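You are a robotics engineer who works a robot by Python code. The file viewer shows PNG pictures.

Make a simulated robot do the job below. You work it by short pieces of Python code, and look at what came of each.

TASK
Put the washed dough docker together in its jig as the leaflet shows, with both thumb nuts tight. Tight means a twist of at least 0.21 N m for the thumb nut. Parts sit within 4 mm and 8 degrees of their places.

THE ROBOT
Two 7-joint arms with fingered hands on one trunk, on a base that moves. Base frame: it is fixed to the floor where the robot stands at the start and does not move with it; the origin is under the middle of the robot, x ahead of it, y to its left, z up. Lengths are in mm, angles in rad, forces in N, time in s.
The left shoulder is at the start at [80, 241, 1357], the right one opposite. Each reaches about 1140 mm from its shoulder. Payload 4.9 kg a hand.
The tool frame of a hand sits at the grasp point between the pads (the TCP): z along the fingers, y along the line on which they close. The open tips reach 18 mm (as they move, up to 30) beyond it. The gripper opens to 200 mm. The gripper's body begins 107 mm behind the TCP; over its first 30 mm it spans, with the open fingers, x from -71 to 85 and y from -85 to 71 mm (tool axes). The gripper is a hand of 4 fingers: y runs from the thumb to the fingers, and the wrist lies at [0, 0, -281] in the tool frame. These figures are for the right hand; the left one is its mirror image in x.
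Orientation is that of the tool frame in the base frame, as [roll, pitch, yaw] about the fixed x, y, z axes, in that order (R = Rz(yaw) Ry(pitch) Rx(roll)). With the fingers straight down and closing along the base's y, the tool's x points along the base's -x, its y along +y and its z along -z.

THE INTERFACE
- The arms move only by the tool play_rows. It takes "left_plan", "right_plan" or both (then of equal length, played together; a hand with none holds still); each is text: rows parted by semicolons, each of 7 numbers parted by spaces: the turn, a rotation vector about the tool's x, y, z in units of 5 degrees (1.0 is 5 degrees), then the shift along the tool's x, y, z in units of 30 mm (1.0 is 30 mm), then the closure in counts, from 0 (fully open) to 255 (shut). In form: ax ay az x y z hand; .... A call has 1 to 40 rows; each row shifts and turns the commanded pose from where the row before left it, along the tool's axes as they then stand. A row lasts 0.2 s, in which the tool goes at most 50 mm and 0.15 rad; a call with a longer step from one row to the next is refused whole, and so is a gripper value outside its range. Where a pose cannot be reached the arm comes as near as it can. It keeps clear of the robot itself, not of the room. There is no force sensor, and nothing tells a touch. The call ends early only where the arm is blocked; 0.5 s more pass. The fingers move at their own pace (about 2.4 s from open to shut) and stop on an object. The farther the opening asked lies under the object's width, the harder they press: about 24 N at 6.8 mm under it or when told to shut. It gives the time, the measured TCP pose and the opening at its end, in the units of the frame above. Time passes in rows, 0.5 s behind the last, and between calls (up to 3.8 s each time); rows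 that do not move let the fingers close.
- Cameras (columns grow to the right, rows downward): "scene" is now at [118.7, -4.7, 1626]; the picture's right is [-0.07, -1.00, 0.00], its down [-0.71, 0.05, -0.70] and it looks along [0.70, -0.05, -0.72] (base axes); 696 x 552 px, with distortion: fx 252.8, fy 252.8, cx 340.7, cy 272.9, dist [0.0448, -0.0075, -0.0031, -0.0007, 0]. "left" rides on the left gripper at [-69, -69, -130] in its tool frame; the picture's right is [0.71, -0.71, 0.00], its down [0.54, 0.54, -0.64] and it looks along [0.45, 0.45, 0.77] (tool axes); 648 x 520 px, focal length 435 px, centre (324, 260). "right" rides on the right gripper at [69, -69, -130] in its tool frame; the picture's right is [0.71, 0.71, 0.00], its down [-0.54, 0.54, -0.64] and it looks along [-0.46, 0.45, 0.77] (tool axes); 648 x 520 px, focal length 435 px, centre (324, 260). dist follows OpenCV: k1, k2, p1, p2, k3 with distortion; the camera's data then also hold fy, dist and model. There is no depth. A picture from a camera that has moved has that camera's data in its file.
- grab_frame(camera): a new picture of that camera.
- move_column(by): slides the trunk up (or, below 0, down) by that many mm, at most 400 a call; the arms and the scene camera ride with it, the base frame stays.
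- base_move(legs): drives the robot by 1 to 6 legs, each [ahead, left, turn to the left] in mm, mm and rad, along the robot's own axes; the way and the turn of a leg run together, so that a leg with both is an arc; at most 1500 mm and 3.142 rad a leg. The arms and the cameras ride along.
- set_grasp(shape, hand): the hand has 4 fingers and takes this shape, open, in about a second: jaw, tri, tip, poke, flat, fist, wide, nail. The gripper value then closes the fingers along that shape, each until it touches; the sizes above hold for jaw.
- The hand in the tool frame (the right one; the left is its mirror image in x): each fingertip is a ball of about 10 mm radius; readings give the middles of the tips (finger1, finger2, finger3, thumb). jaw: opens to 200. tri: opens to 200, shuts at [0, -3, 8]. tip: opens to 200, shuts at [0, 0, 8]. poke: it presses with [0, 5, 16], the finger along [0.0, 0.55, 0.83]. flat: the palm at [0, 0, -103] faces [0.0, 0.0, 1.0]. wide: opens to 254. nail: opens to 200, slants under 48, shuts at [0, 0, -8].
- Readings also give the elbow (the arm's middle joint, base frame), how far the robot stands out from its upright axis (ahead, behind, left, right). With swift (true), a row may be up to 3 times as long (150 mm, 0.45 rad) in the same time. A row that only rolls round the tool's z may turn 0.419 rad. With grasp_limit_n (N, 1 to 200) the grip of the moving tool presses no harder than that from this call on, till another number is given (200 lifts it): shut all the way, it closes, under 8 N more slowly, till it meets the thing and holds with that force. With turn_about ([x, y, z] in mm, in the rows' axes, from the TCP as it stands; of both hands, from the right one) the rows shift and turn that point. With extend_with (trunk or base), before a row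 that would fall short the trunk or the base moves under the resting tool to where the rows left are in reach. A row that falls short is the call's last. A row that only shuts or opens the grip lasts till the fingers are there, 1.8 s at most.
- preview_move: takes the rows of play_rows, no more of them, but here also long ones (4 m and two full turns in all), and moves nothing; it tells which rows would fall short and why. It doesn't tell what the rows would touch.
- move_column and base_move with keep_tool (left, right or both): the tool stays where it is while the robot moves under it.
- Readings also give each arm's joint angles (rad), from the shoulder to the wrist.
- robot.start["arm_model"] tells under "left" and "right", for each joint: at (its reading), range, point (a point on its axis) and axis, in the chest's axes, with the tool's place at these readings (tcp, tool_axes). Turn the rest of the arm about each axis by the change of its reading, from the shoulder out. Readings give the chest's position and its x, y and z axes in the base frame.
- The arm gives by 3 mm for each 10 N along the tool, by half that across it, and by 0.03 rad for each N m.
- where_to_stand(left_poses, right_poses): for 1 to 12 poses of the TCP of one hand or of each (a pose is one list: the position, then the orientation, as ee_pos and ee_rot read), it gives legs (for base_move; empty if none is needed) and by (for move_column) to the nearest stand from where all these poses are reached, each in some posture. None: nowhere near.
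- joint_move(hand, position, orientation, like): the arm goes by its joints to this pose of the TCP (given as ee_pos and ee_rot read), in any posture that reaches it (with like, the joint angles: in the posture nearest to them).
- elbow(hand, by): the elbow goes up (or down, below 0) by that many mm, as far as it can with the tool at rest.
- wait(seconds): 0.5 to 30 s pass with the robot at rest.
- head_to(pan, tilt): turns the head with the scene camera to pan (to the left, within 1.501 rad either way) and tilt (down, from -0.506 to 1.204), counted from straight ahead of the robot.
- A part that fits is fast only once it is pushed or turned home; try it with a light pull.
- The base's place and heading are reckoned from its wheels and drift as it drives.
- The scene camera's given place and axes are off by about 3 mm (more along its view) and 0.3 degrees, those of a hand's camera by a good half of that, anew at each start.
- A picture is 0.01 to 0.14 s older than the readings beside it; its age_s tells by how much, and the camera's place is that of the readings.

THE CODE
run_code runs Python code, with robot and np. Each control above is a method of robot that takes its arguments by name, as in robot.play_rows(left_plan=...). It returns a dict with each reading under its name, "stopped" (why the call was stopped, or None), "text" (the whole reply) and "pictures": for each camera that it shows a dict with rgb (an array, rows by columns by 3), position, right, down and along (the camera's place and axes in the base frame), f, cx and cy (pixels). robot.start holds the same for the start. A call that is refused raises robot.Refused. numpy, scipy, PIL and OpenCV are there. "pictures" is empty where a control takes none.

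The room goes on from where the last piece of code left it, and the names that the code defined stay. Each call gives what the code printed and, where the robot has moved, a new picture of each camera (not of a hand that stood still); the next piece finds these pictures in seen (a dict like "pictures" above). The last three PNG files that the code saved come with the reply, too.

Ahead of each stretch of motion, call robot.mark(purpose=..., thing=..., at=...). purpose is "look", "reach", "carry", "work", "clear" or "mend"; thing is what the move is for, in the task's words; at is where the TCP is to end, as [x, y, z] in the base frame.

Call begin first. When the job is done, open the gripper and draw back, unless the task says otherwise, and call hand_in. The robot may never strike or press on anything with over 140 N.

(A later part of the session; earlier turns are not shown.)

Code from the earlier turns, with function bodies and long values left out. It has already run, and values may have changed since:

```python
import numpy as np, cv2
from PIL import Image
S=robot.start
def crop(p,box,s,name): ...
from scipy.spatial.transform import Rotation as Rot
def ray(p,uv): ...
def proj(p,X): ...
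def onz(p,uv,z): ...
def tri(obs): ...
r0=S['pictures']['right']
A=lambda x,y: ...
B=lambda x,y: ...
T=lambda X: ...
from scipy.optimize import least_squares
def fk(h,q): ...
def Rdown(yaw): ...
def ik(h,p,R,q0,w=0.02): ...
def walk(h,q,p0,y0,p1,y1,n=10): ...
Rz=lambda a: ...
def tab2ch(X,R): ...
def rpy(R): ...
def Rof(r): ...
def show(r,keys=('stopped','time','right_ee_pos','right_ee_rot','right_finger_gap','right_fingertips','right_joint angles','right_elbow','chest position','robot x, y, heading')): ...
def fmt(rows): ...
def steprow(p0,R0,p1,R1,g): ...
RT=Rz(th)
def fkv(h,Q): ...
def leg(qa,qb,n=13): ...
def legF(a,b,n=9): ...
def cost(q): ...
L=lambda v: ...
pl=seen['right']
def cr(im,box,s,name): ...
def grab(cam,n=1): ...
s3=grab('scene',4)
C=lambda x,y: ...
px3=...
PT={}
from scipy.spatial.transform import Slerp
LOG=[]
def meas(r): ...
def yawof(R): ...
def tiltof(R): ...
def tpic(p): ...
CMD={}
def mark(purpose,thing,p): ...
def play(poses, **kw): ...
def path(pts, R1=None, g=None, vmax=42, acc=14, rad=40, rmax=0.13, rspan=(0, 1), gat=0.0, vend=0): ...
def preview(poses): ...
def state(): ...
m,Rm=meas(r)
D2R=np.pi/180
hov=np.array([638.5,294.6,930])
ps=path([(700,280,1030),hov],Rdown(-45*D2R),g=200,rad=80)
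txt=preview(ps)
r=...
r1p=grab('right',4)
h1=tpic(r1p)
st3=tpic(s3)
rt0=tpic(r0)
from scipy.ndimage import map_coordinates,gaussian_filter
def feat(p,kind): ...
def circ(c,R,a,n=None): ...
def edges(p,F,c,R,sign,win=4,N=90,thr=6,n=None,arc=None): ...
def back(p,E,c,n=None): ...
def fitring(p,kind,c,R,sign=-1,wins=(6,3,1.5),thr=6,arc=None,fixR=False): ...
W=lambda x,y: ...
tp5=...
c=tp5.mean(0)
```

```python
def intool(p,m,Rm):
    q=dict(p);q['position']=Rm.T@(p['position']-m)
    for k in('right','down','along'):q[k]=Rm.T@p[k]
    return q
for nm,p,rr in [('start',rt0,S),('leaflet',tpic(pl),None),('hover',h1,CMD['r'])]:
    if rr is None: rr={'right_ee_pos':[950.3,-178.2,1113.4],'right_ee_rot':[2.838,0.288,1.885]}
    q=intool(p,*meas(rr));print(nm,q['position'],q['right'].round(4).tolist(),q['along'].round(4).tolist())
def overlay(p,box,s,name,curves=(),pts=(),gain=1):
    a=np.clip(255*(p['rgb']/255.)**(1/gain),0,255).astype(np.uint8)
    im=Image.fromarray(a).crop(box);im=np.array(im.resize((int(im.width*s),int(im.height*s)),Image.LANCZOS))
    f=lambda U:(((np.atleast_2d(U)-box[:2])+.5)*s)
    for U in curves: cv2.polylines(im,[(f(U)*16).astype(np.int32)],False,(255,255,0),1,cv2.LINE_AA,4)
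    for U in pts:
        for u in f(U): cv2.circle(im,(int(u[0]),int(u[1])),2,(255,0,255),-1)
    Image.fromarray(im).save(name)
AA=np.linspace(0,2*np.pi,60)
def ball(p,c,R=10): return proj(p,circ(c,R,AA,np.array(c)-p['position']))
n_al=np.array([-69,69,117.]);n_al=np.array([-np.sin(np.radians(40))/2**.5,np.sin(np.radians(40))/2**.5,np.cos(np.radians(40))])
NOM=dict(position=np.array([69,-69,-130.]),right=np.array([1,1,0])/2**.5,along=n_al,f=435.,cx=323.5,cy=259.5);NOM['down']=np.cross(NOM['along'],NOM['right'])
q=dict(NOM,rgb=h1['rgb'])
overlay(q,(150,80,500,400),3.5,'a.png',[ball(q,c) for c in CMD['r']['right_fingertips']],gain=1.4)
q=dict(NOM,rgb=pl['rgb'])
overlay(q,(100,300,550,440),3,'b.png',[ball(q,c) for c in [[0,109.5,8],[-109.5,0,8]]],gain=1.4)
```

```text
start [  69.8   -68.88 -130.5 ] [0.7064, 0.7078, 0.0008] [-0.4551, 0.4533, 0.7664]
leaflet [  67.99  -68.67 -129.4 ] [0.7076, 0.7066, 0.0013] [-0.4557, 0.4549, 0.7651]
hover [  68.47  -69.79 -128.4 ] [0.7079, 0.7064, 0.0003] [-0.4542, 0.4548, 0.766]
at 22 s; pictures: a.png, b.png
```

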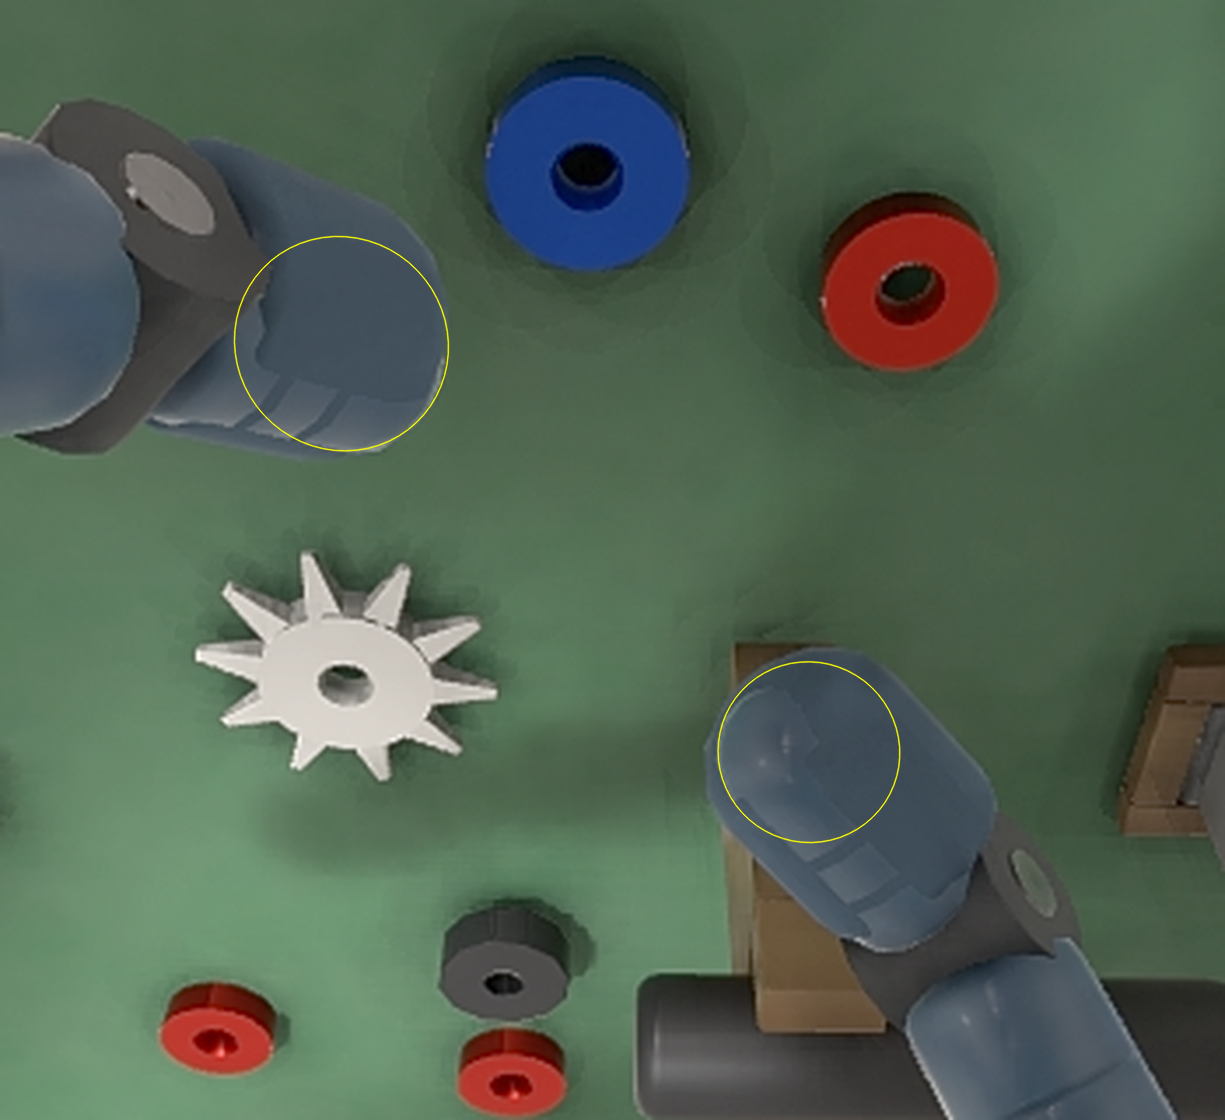

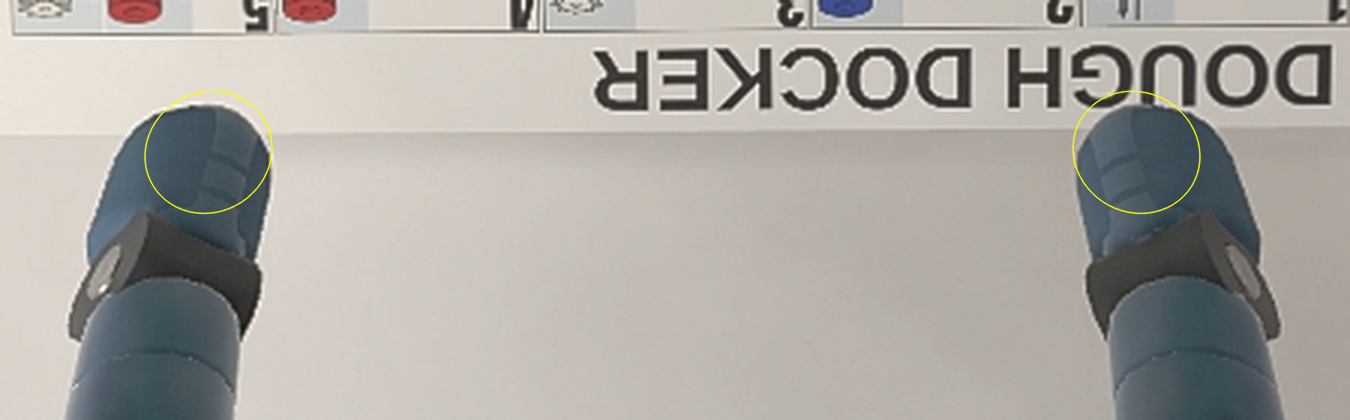

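```python
PICS=[]
def snap(tag,n=3):
    p=tpic(grab('right',n));p['tag']=tag;p['cmd']=(CMD['p'].copy(),CMD['R'].copy());p['m']=meas(CMD['r']);p['tips']=np.array(CMD['r']['right_fingertips']);p['q']=CMD['r']['right_joint angles'];PICS.append(p);return p
h1.update(tag='hov b1',cmd=(CMD['p'].copy(),CMD['R'].copy()),m=meas(CMD['r']));PICS.append(h1)
r=play(path([(636.5,290.3,853)],g=204,vmax=30,acc=10));state()
h2=snap('low b1')
for k,c,R in [('b1',(635.6,289.9,836.5),15.4),('r1',(655.2,341.5,836.5),13.9)]:
    for h in (h1,h2):
        print(k,fitring(h,k[0],c,R,wins=(8,3,1.5))[:4])
```

```text
t 24.6 stop None pos [635.5 291.5 853.1] err [-1.   1.2  0.1] yaw -45.0 roterr [ 0.06 -0.06 -0.03] gap 39.7
tips [[143.4, 0.0, -10.5], [0.5, 29.7, -7.8], [-143.3, 0.3, -10.4], [-0.2, -29.4, -8.3]] q [0.904, 1.223, -2.044, 2.342, 0.99, -1.501, 1.312] chest [276.4, 81.7, 1356.1]
b1 (array([635.78, 289.84, 836.5 ]), np.float64(15.426030191319901), 0.08610542164802787, 89)
b1 (array([635.6, 289.9, 836.5]), 15.4, 9, 0)
r1 (array([655.41, 341.57, 836.5 ]), np.float64(13.942552645600667), 0.05934147721861544, 90)
r1 (array([659.79, 343.67, 836.5 ]), np.float64(14.207748755156457), 0.05243813353311895, 90)
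at 25 s; pictures: scene, right
```

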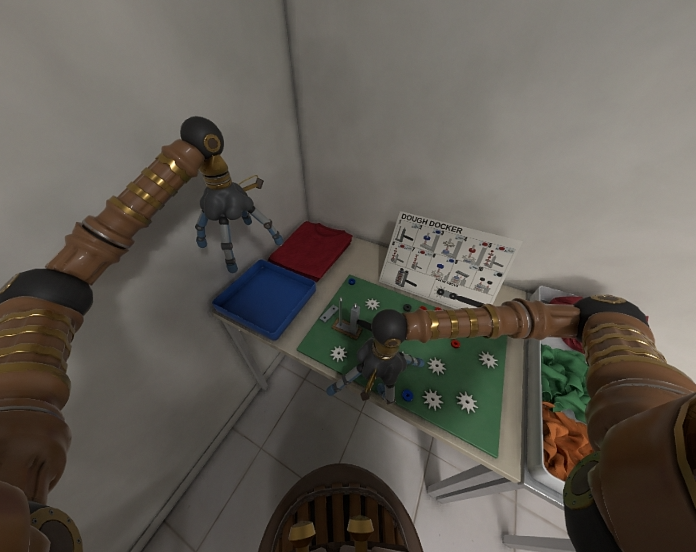

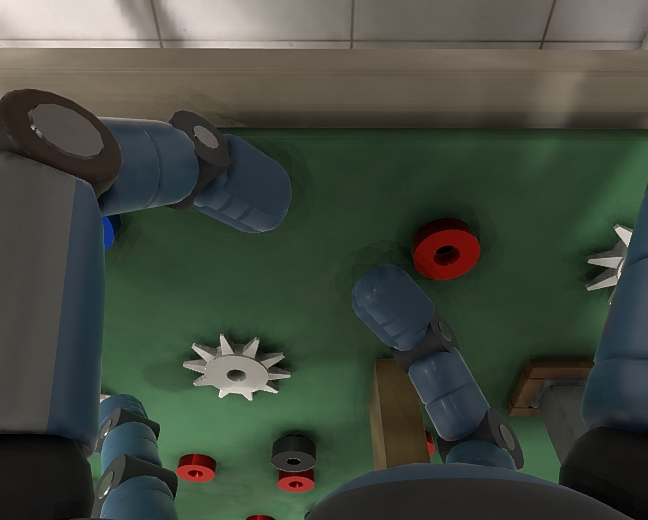

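```python
print(h1['position'],h1['along'].tolist(),h2['position'],h2['along'].tolist())
obs={}
for k,uv1,uv2,R,kind,sg in [('r1',(410,163),(446.5,254),14,'r',-1),('w4',(249,275),(236,375),5.4,'w',1),('r3',(211.5,377),(196,472),14,'r',-1),('r4',(296,389.5),(296.5,483),14,'r',-1)]:
    a=fitring(h1,kind,onz(h1,uv1,837),R,sign=sg,wins=(3,1.5));b=fitring(h2,kind,onz(h2,uv2,837),R,sign=sg,wins=(3,1.5))
    print(k,a[:4],b[:4]);print('  ',tri([(h1,proj(h1,a[0])),(h2,proj(h2,b[0]))]))
s4=tpic(grab('scene',3));crop(s4,(295,265,515,435),5,'a.png')
print(LOG[-1]['r']['text'])
```

```text
[ 539.37  293.83 1058.9 ] [0.6435750740857119, -0.0013616224037811344, -0.7654] [539.65 290.33 982.4 ] [0.6436275702423871, 0.001410965584639495, -0.7654]
r1 (array([655.15, 341.46, 837.  ]), np.float64(13.911192372516759), 0.05920349355280922, 90) (array([659.38, 343.48, 837.  ]), np.float64(14.159044215845107), 0.05240921300830831, 90)
   (array([647.92, 338.44, 850.88]), [0.0, 0.0])
w4 (array([739.9 , 241.41, 837.  ]), np.float64(5.395500284326338), 0.08704622004499545, 90) (array([746.39, 241.35, 837.  ]), np.float64(5.512369651887327), 0.11581377953281748, 83)
   (array([728.99, 244.86, 849.16]), [0.6, 0.6])
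r3 (array([858.75, 196.14, 837.  ]), np.float64(13.954384481532088), 0.1521210532511062, 90) (array([868.74, 194.95, 837.  ]), np.float64(14.227060184387152), 0.13318815988511298, 87)
   (array([842.  , 201.96, 848.74]), [0.7, 0.7])
r4 (array([877.16, 268.14, 837.  ]), np.float64(13.918443489545734), 0.14608510229492977, 90) (array([887.34, 268.86, 837.  ]), np.float64(14.208394553135967), 0.17106579748796208, 88)
   (array([859.39, 270.03, 848.67]), [0.6, 0.6])
time: 24.6
left_ee_pos: [972.4, 426.4, 1140.5]
left_ee_rot: [-3.141, -0.001, -3.016]
left_finger_gap: 199.9
left_shape: jaw
left_fingertips: [[-110.5, 0.3, 7.8], [-0.5, 109.6, 7.6], [109.8, 0.4, 7.6], [0.6, -109.9, 7.4]]
left_joint angles: [0.698, 1.304, -1.117, 1.607, 1.29, -2.016, 2.353]
left_elbow: [646.3, 626.0, 1255.8]
right_ee_pos: [699.2, 1.0, 853.1]
right_ee_rot: [3.14, 0.0, 1.927]
right_finger_gap: 39.7
right_shape: nail
right_fingertips: [[143.4, 0.0, -10.5], [0.5, 29.7, -7.8], [-143.3, 0.3, -10.4], [-0.2, -29.4, -8.3]]
right_joint angles: [0.904, 1.223, -2.044, 2.342, 0.99, -1.501, 1.312]
right_elbow: [701.4, -412.0, 1185.5]
right joints allow a turn about the tool's z of: [2.094, -4.887]
trunk travel left (down, up): [-374.0, 466.0]
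robot x, y, heading: [266.5, 80.5, 0.123]
stands out: [860.0, 300.0, 586.0, 619.0]
chest position: [276.4, 81.7, 1356.1]
chest axes: [[0.9921, 0.1251, -0.0046], [-0.1251, 0.9921, -0.0001], [0.0045, 0.0007, 1.0]]
head pan, tilt: [-0.066, 0.794]
at 25 s; pictures: a.png
```

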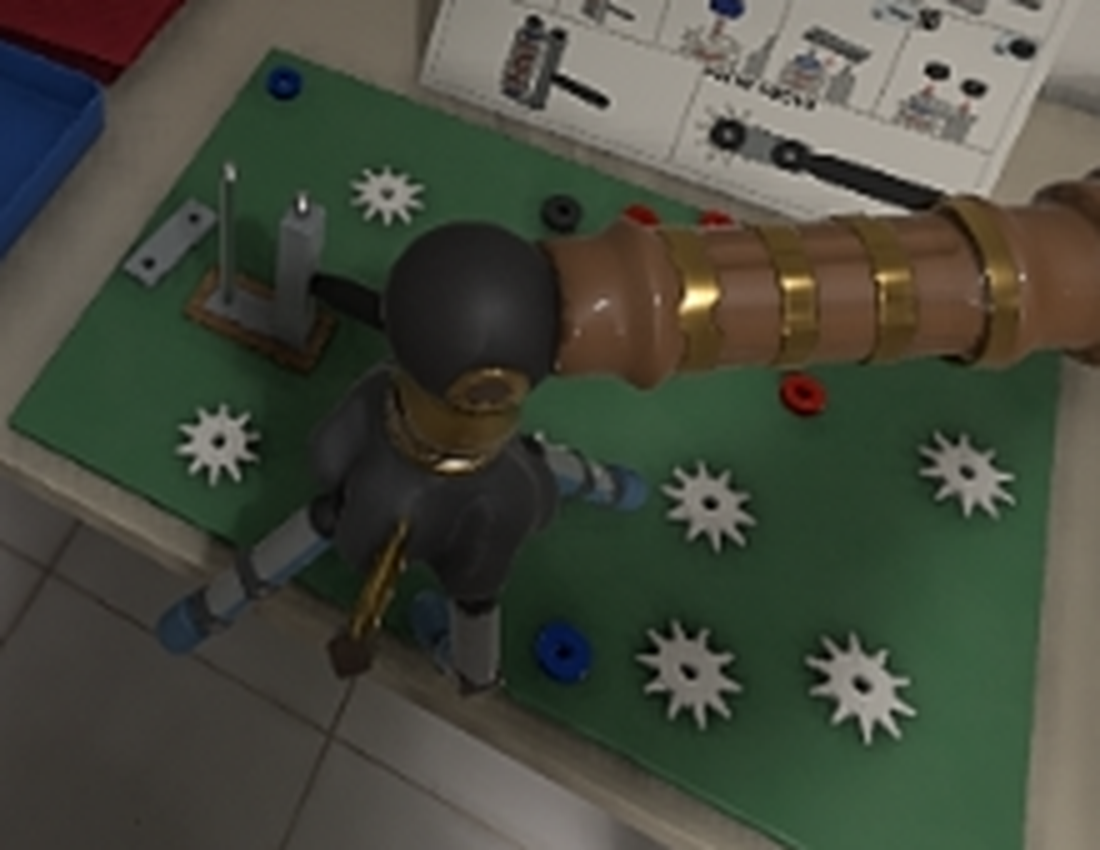

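```python
print(rt0['position'])
for k,uv1,uv2,uv0,R,kind,sg in [('r1',(410,163),(446.5,254),B(955,518),14,'r',-1),('w4',(249,275),(236,375),B(779,463),5.4,'w',1),('r3',(211.5,377),(196,472),B(576,463),14,'r',-1),('r4',(296,389.5),(296.5,483),B(600,526),14,'r',-1),('w5',(573.8,170.5),None,B(987,586),5.4,'w',1),('r5',(264.5,442),None,B(446,526),14,'r',-1)]:
    a=fitring(h1,kind,onz(h1,uv1,837),R,sign=sg,wins=(3,1.5));c0=fitring(rt0,kind,onz(rt0,uv0,837),R,sign=sg,wins=(2,1.2),thr=3)
    print(k,c0[:4],tri([(h1,proj(h1,a[0])),(rt0,proj(rt0,c0[0]))]))
overlay(h2,(150,90,500,400),3.5,'a.png',[ball(dict(NOM),c) for c in h2['tips']],gain=1.7)
print('b1 now',onz(s4,(295+563/5-.5,265+651/5-.5),838))
```

```text
[ 485.28 -412.65 1297.1 ]
r1 (array([656.77, 349.05, 837.  ]), np.float64(14.356028902994089), 0.18510673197413846, 50) (array([653.97, 340.69, 841.5 ]), [1.0, 1.0])
w4 (array([741.27, 249.35, 837.  ]), np.float64(4.7075909864572205), 0.13846267011337102, 67) (array([737.77, 242.34, 841.01]), [1.1, 1.1])
r3 (array([860.11, 205.54, 837.  ]), np.float64(14.105443049365512), 0.17407181952753886, 56) (array([854.8 , 197.87, 841.41]), [1.4, 1.4])
r4 (array([878.16, 276.82, 837.  ]), np.float64(14.581236301228573), 0.19616403408216065, 50) (array([873.05, 268.76, 841.17]), [1.2, 1.2])
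w5 (array([660.79, 441.06, 837.  ]), np.float64(4.902036022512414), 0.18061127138179453, 63) (array([658.48, 433.1 , 840.83]), [0.8, 0.8])
r5 (array([972.24, 240.87, 837.  ]), np.float64(14.166532732028099), 0.21016018427896707, 51) (array([966.1 , 233.13, 841.05]), [1.4, 1.4])
b1 now [641.64 195.48 838.  ]
at 25 s; pictures: a.png
```

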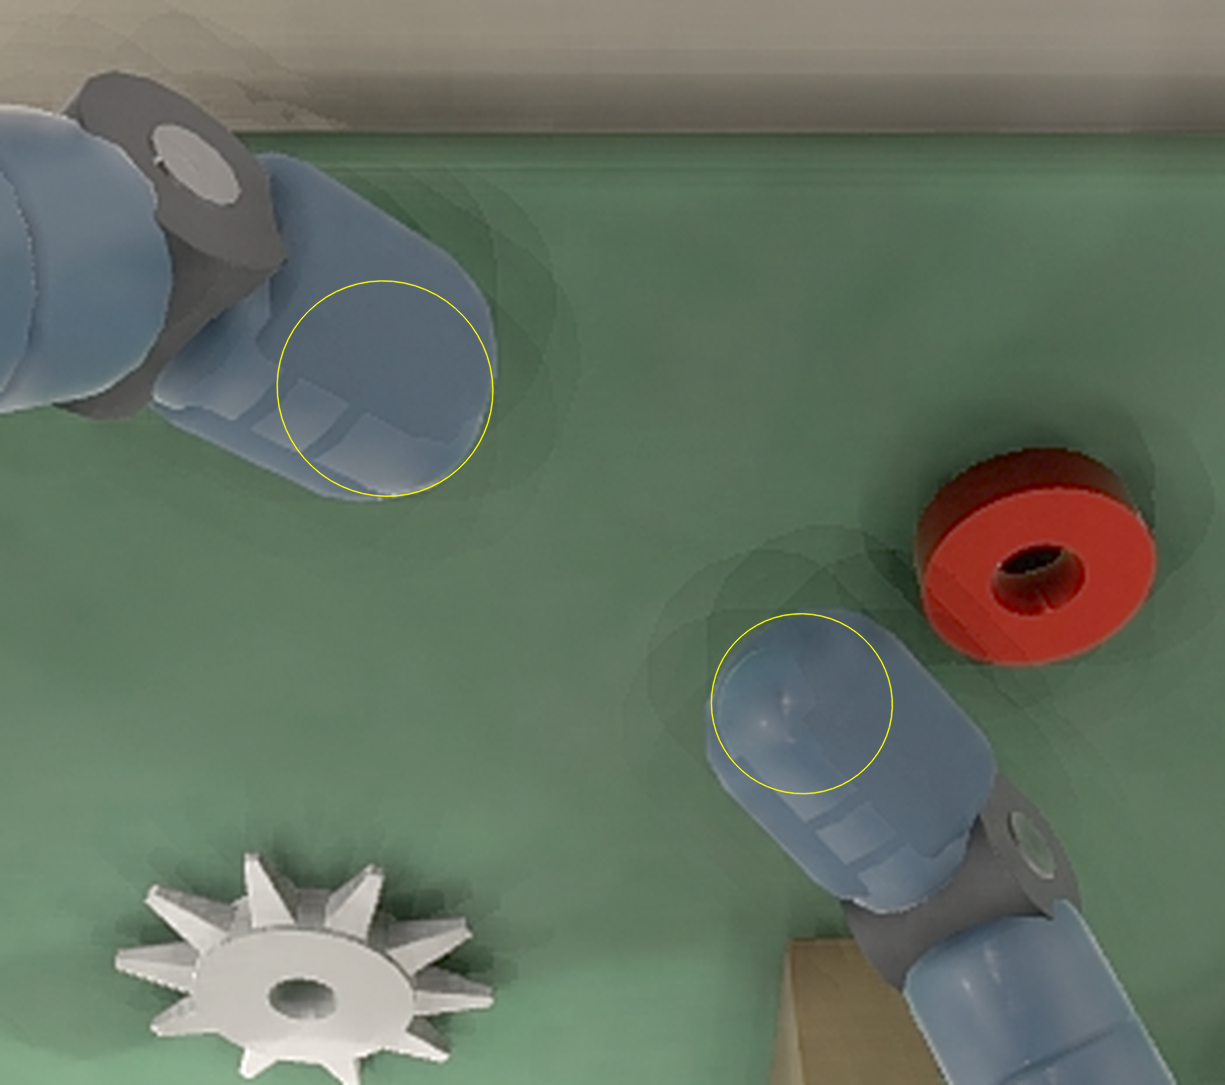

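```python
mark('mend','first blue washer',(637,191,838))
r=play(path([(636.5,270,878),(637,215,878),(637,191,868)],vmax=30,acc=10));state()
h3=snap('over b1')
for z in (841,843,845):
    c=fitring(h3,'b',(638,191,z),15.2,wins=(12,4,1.5));print(c[:4])
```

```text
t 26.3 stop None pos [636.7 191.3 867. ] err [-0.3  0.3 -1. ] yaw -45.0 roterr [ 0.06 -0.06 -0.03] gap 39.7
tips [[143.4, 0.0, -10.5], [0.5, 29.7, -7.8], [-143.3, 0.3, -10.4], [-0.2, -29.4, -8.3]] q [1.161, 1.326, -2.164, 2.508, 0.939, -1.443, 1.234] chest [275.0, 81.9, 1355.6]
(array([639.56, 192.05, 841.  ]), np.float64(15.14626306799493), 0.06121076167256823, 90)
(array([638.26, 192.03, 843.  ]), np.float64(14.950465472670096), 0.06041865389127313, 90)
(array([636.97, 192.01, 845.  ]), np.float64(14.754668715411466), 0.05962813932644126, 90)
at 26 s; pictures: scene, right
```

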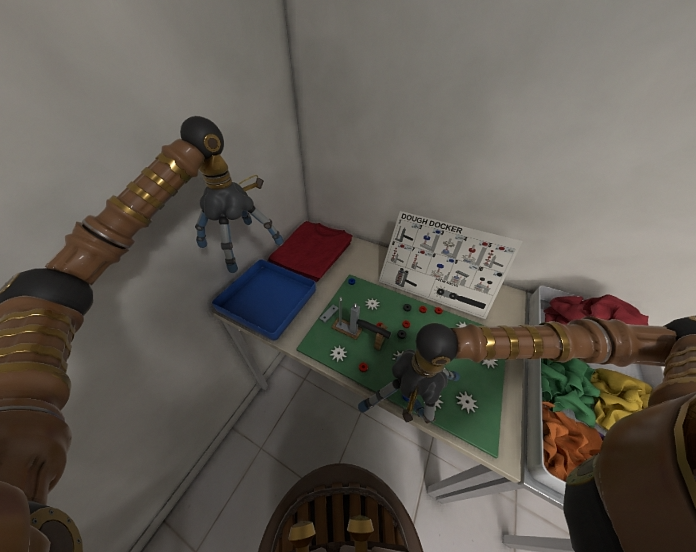

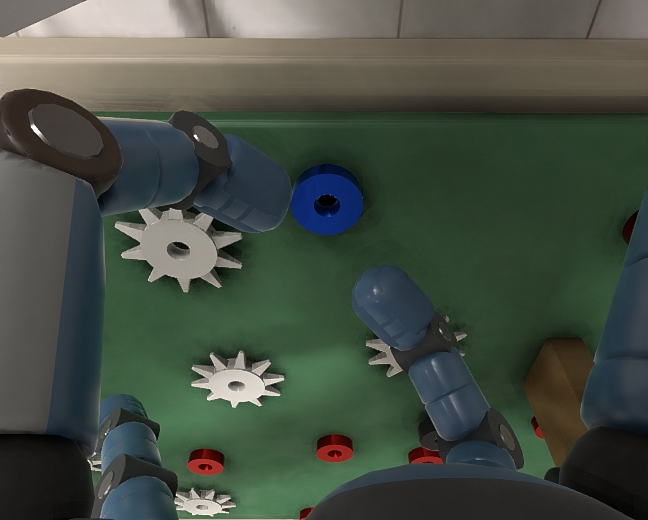

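```python
mark('reach','first blue washer',(638.6,191.8,837))
r=play(path([(638.6,191.8,850),(638.6,191.8,837)],vmax=12,acc=6,rad=8));state()
h4=snap('down b1')
print(fitring(h4,'b',(638.6,192,842.5),15,wins=(12,4,1.5))[:4])
overlay(h4,(200,130,450,360),5,'a.png',[ball(dict(NOM),c) for c in h4['tips']],gain=1.7)
```

```text
t 27.7 stop None pos [639.3 191.4 835.6] err [ 0.7 -0.4 -1.4] yaw -44.9 roterr [ 0.06 -0.06  0.08] gap 39.7
tips [[143.4, 0.0, -10.5], [0.5, 29.7, -7.8], [-143.3, 0.3, -10.4], [-0.2, -29.4, -8.3]] q [1.162, 1.293, -2.224, 2.456, 0.88, -1.412, 1.213] chest [274.9, 81.9, 1355.6]
(array([638.78, 191.63, 842.5 ]), np.float64(15.029628629710498), 0.045889884989294305, 90)
at 28 s; pictures: scene, right, a.png
```

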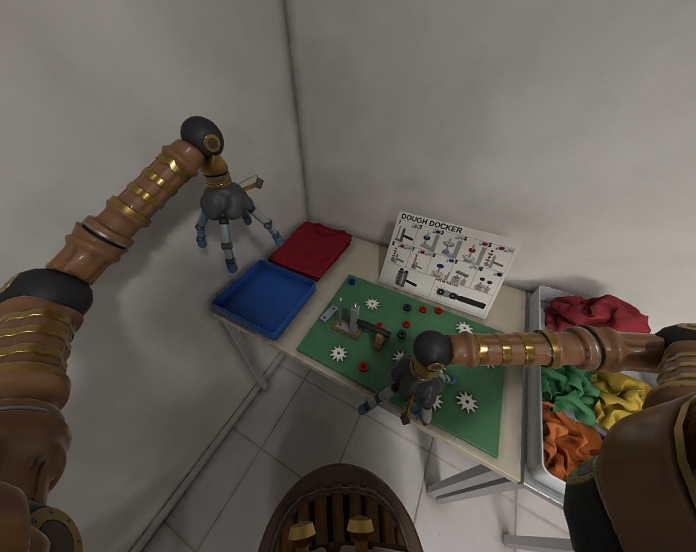

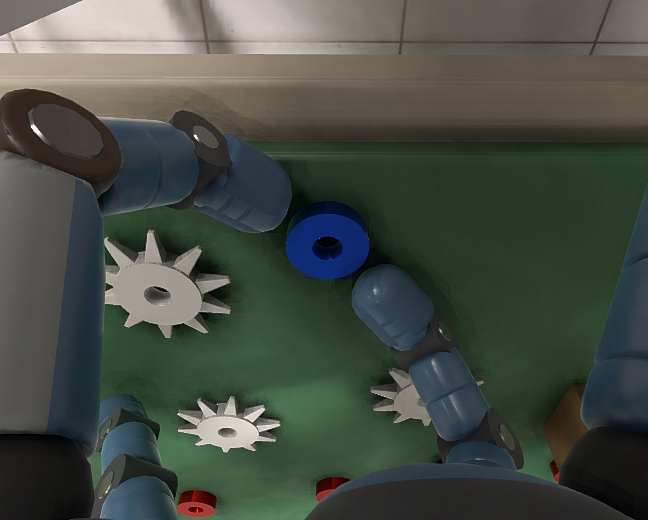

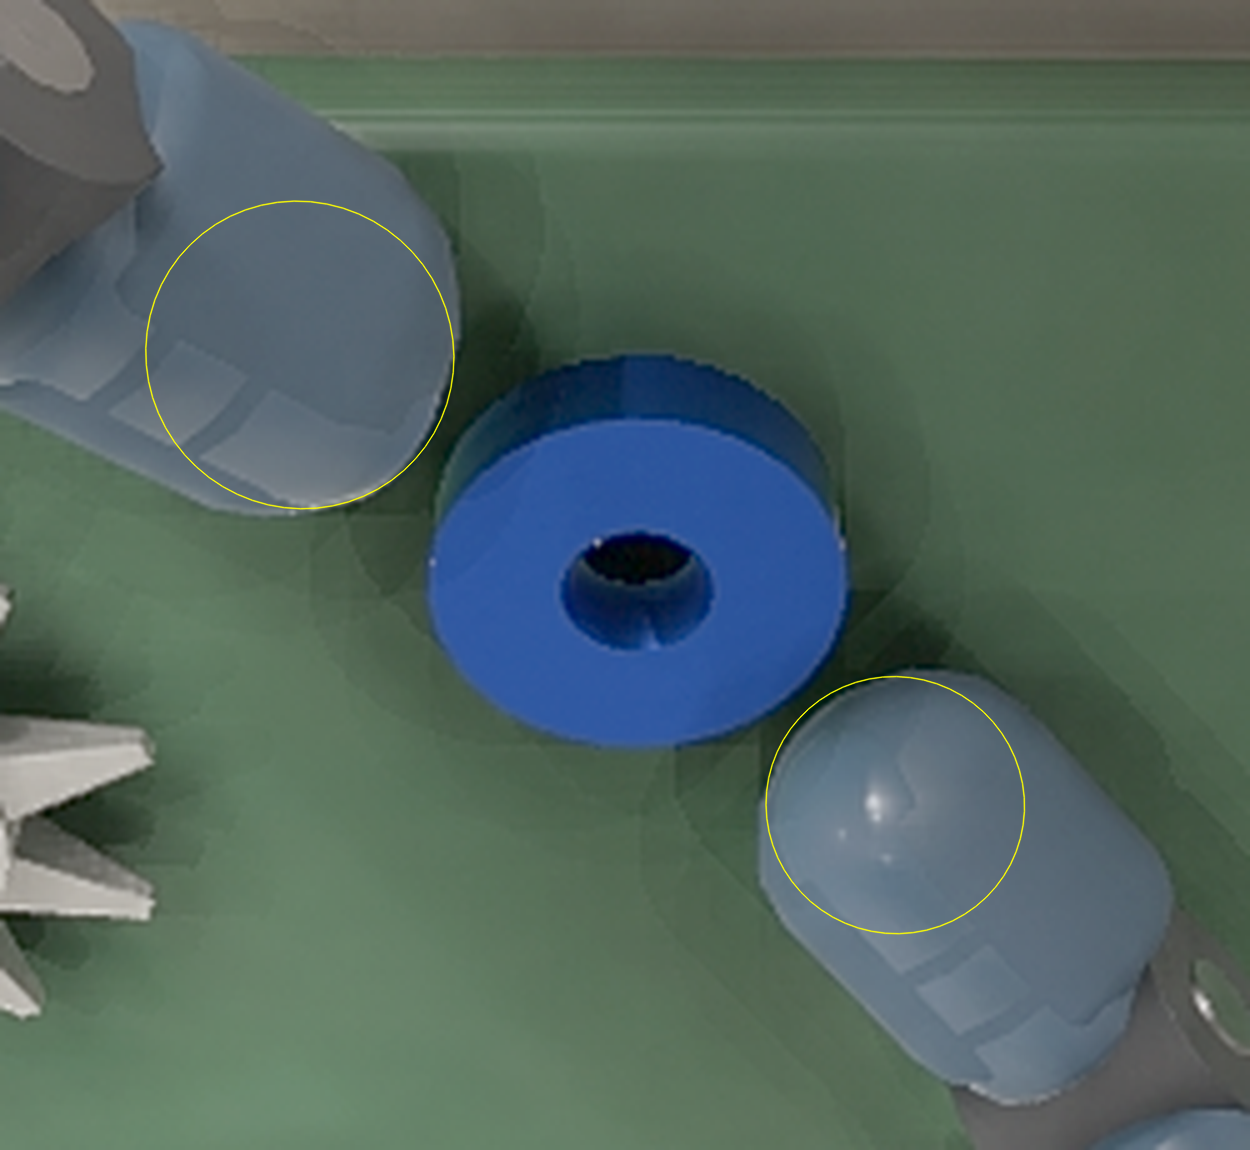

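```python
p=CMD['p'].copy();R=CMD['R']
r=play([(p+[0,0,-1.5],R,204),(p+[0,0,-1.5],R,255),(p+[0,0,-1.5],R,255)],grasp_limit_n=5);state()
h5=snap('shut b1')
print(fitring(h5,'b',(638.6,192,842.5),15,wins=(8,4,1.5))[:4])
overlay(h5,(200,130,450,360),5,'a.png',[ball(dict(NOM),c) for c in h5['tips']],gain=1.7)
```

```text
t 29.2 stop None pos [639.5 189.3 835.2] err [ 0.9 -2.5 -0.3] yaw -45.0 roterr [-0.18 -0.31  0.02] gap 24.3
tips [[131.9, 0.3, -2.1], [-0.2, 21.6, -8.0], [-136.1, 0.4, -4.9], [0.2, -21.8, -8.0]] q [1.161, 1.292, -2.225, 2.454, 0.876, -1.415, 1.216] chest [274.9, 81.8, 1355.7]
(array([638.99, 190.6 , 842.5 ]), np.float64(15.19138640648845), 0.08737647442916163, 66)
at 29 s; pictures: scene, right, a.png
```

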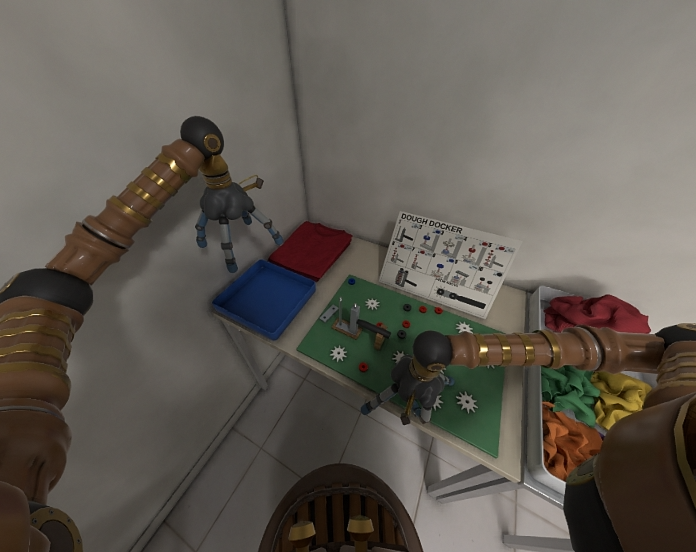

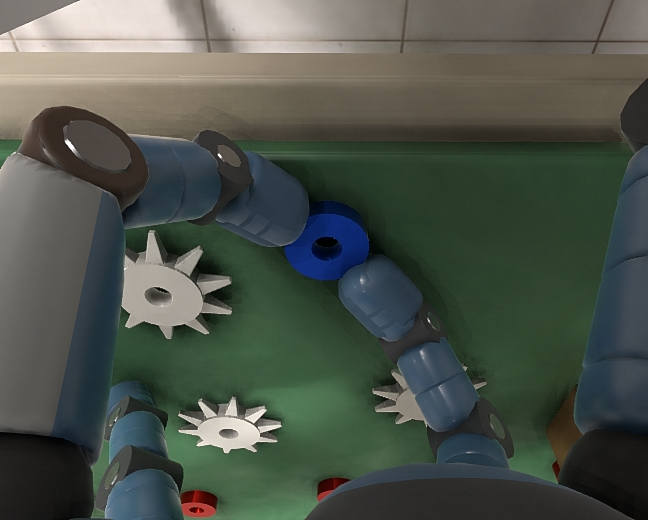

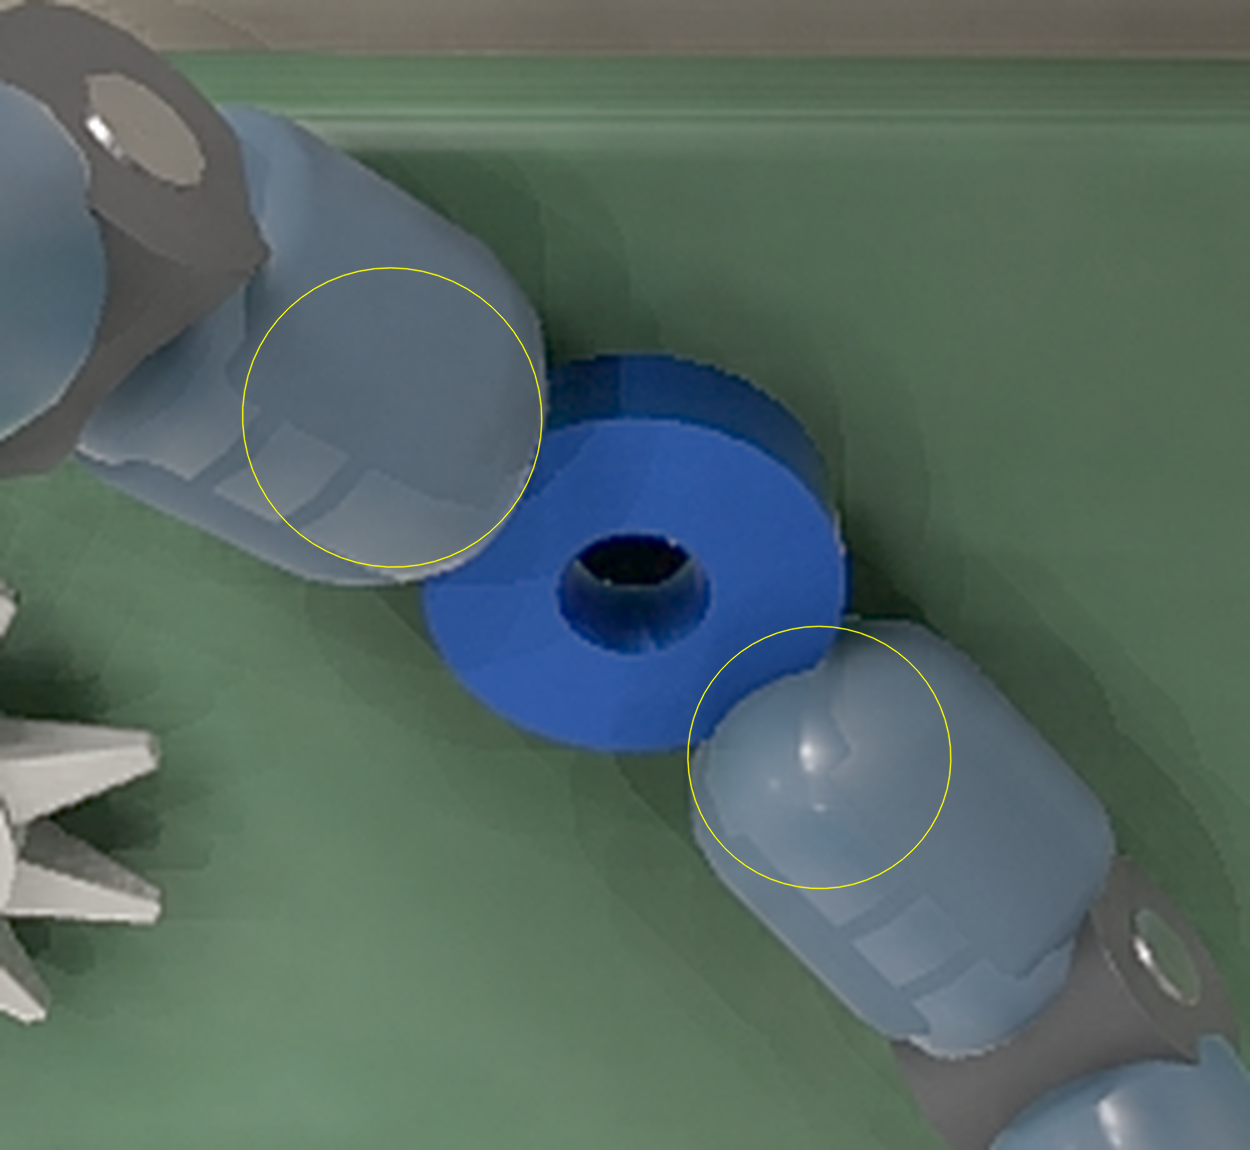

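```python
p=CMD['p'].copy();R=CMD['R']
mark('carry','first blue washer',(757,478,1010))
r=play([(p+[0,0,z],R,255) for z in (6,14,22,30)]);state()
h6=snap('lift b1')
def toolpic(h): return dict(NOM,rgb=h['rgb'])
def fitheld(h,kind,R,sign=-1,c0=(0,0,-7),Rfix=None):
    q=toolpic(h);c,Rf,sd,n,E=fitring(q,kind,c0,R,sign=sign,wins=(10,4,1.5))
    s=R/Rf;c=q['position']+(c-q['position'])*s
    return c,sd,n
for h in (h4,h5,h6): print(fitheld(h,'b',15))
overlay(h6,(200,130,450,360),5,'a.png',[ball(dict(NOM),c) for c in h6['tips']],gain=1.7)
```

```text
t 30.4 stop None pos [638.8 191.7 864.8] err [ 0.2 -0.1 -0.7] yaw -45.0 roterr [ 0.06 -0.15  0.02] gap 24.1
tips [[128.7, -0.1, 0.1], [-0.2, 21.6, -8.0], [-127.0, 0.3, 1.3], [0.2, -21.8, -8.0]] q [1.157, 1.328, -2.166, 2.501, 0.939, -1.436, 1.23] chest [275.7, 81.2, 1357.0]
(array([ 1.12,  0.65, -7.74]), 0.04427057713222674, 90)
(array([ 1.74, -0.31, -9.39]), 0.06485144089914532, 66)
(array([ 1.75, -0.23, -8.97]), 0.08876968611450474, 64)
at 30 s; pictures: scene, right, a.png
```

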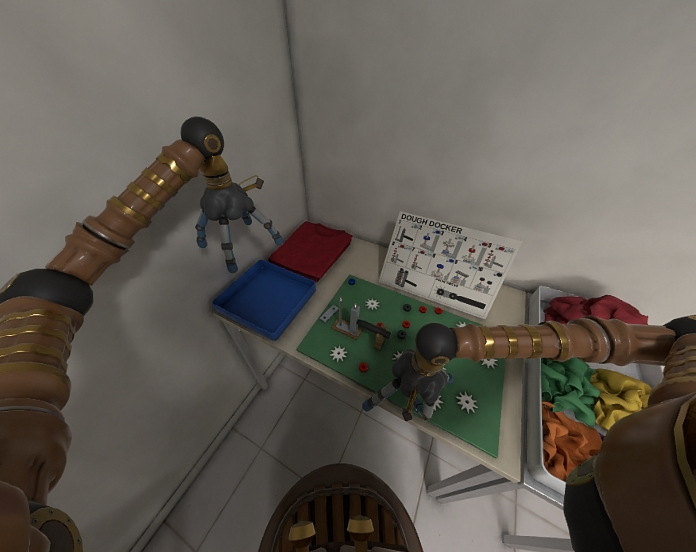

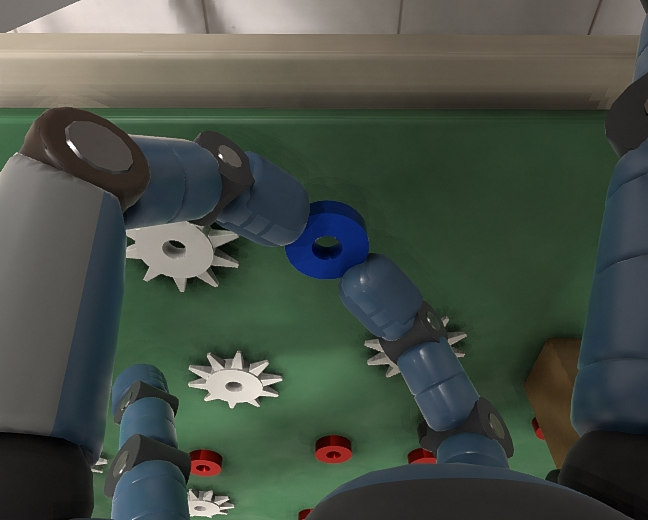

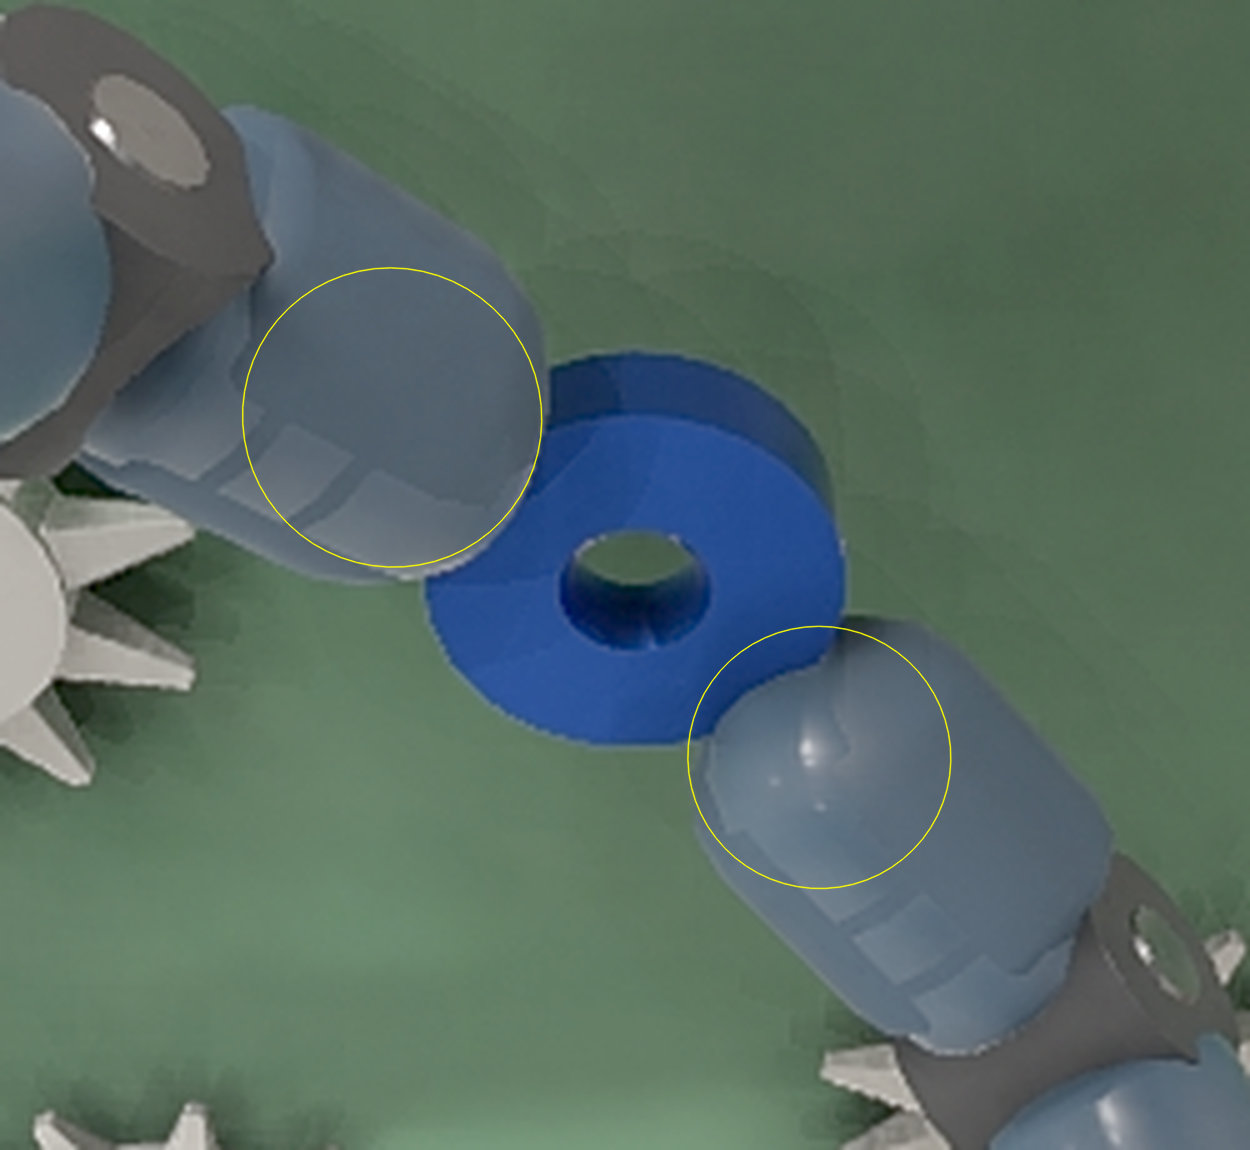

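```python
YI=-54*D2R
ps=path([(660,250,965),(715,335,1035),(750,400,1040)],Rdown(YI),rad=60,vmax=40,acc=12)
txt=preview(ps);print(len(ps),txt)
if txt.startswith('every'):
    r=play(ps);state();h7=snap('way axle');print(fitheld(h7,'b',15))
```

```text
11 every row is in reach
right fingertips at the last pose, as now bent (base frame): [[823.0, 179.0, 1038.0], [870.0, 57.0, 1047.0], [874.0, -73.0, 1038.0], [827.0, 48.0, 1047.0]]
t 33.1 stop None pos [ 750.2  402.8 1040.3] err [0.2 2.8 0.3] yaw -53.9 roterr [ 0.02 -0.03  0.08] gap 23.5
tips [[128.7, -0.1, 0.1], [-0.2, 21.6, -8.0], [-127.0, 0.3, 1.3], [0.0, -20.8, -8.2]] q [0.707, 1.457, -1.576, 2.087, 1.466, -1.621, 1.304] chest [276.7, 82.8, 1356.1]
(array([ 1.5 ,  0.75, -2.18]), 0.18070400893806754, 38)
at 33 s; pictures: scene, right
```

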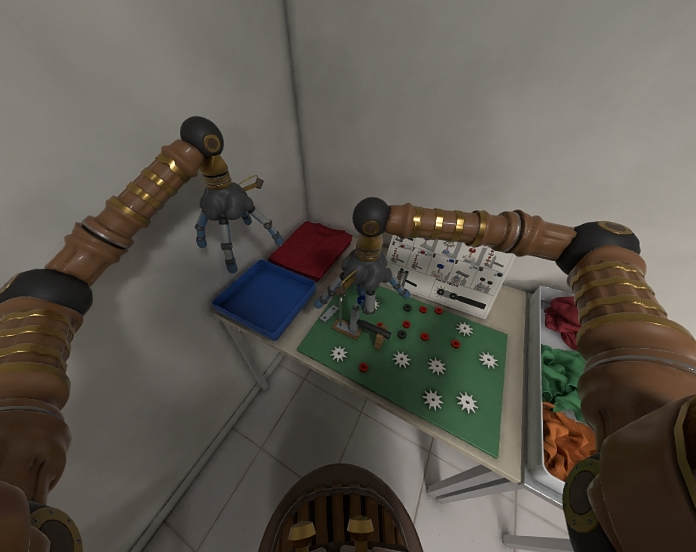

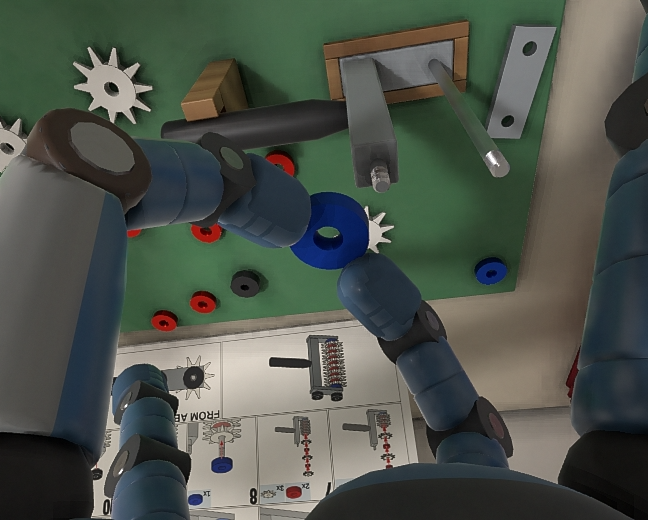

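```python
overlay(h7,(250,150,420,320),7,'a.png',gain=1.6)
overlay(h7,(315,10,565,210),5.5,'b.png',gain=1.3)
```

```text
at 33 s; pictures: a.png, b.png
```

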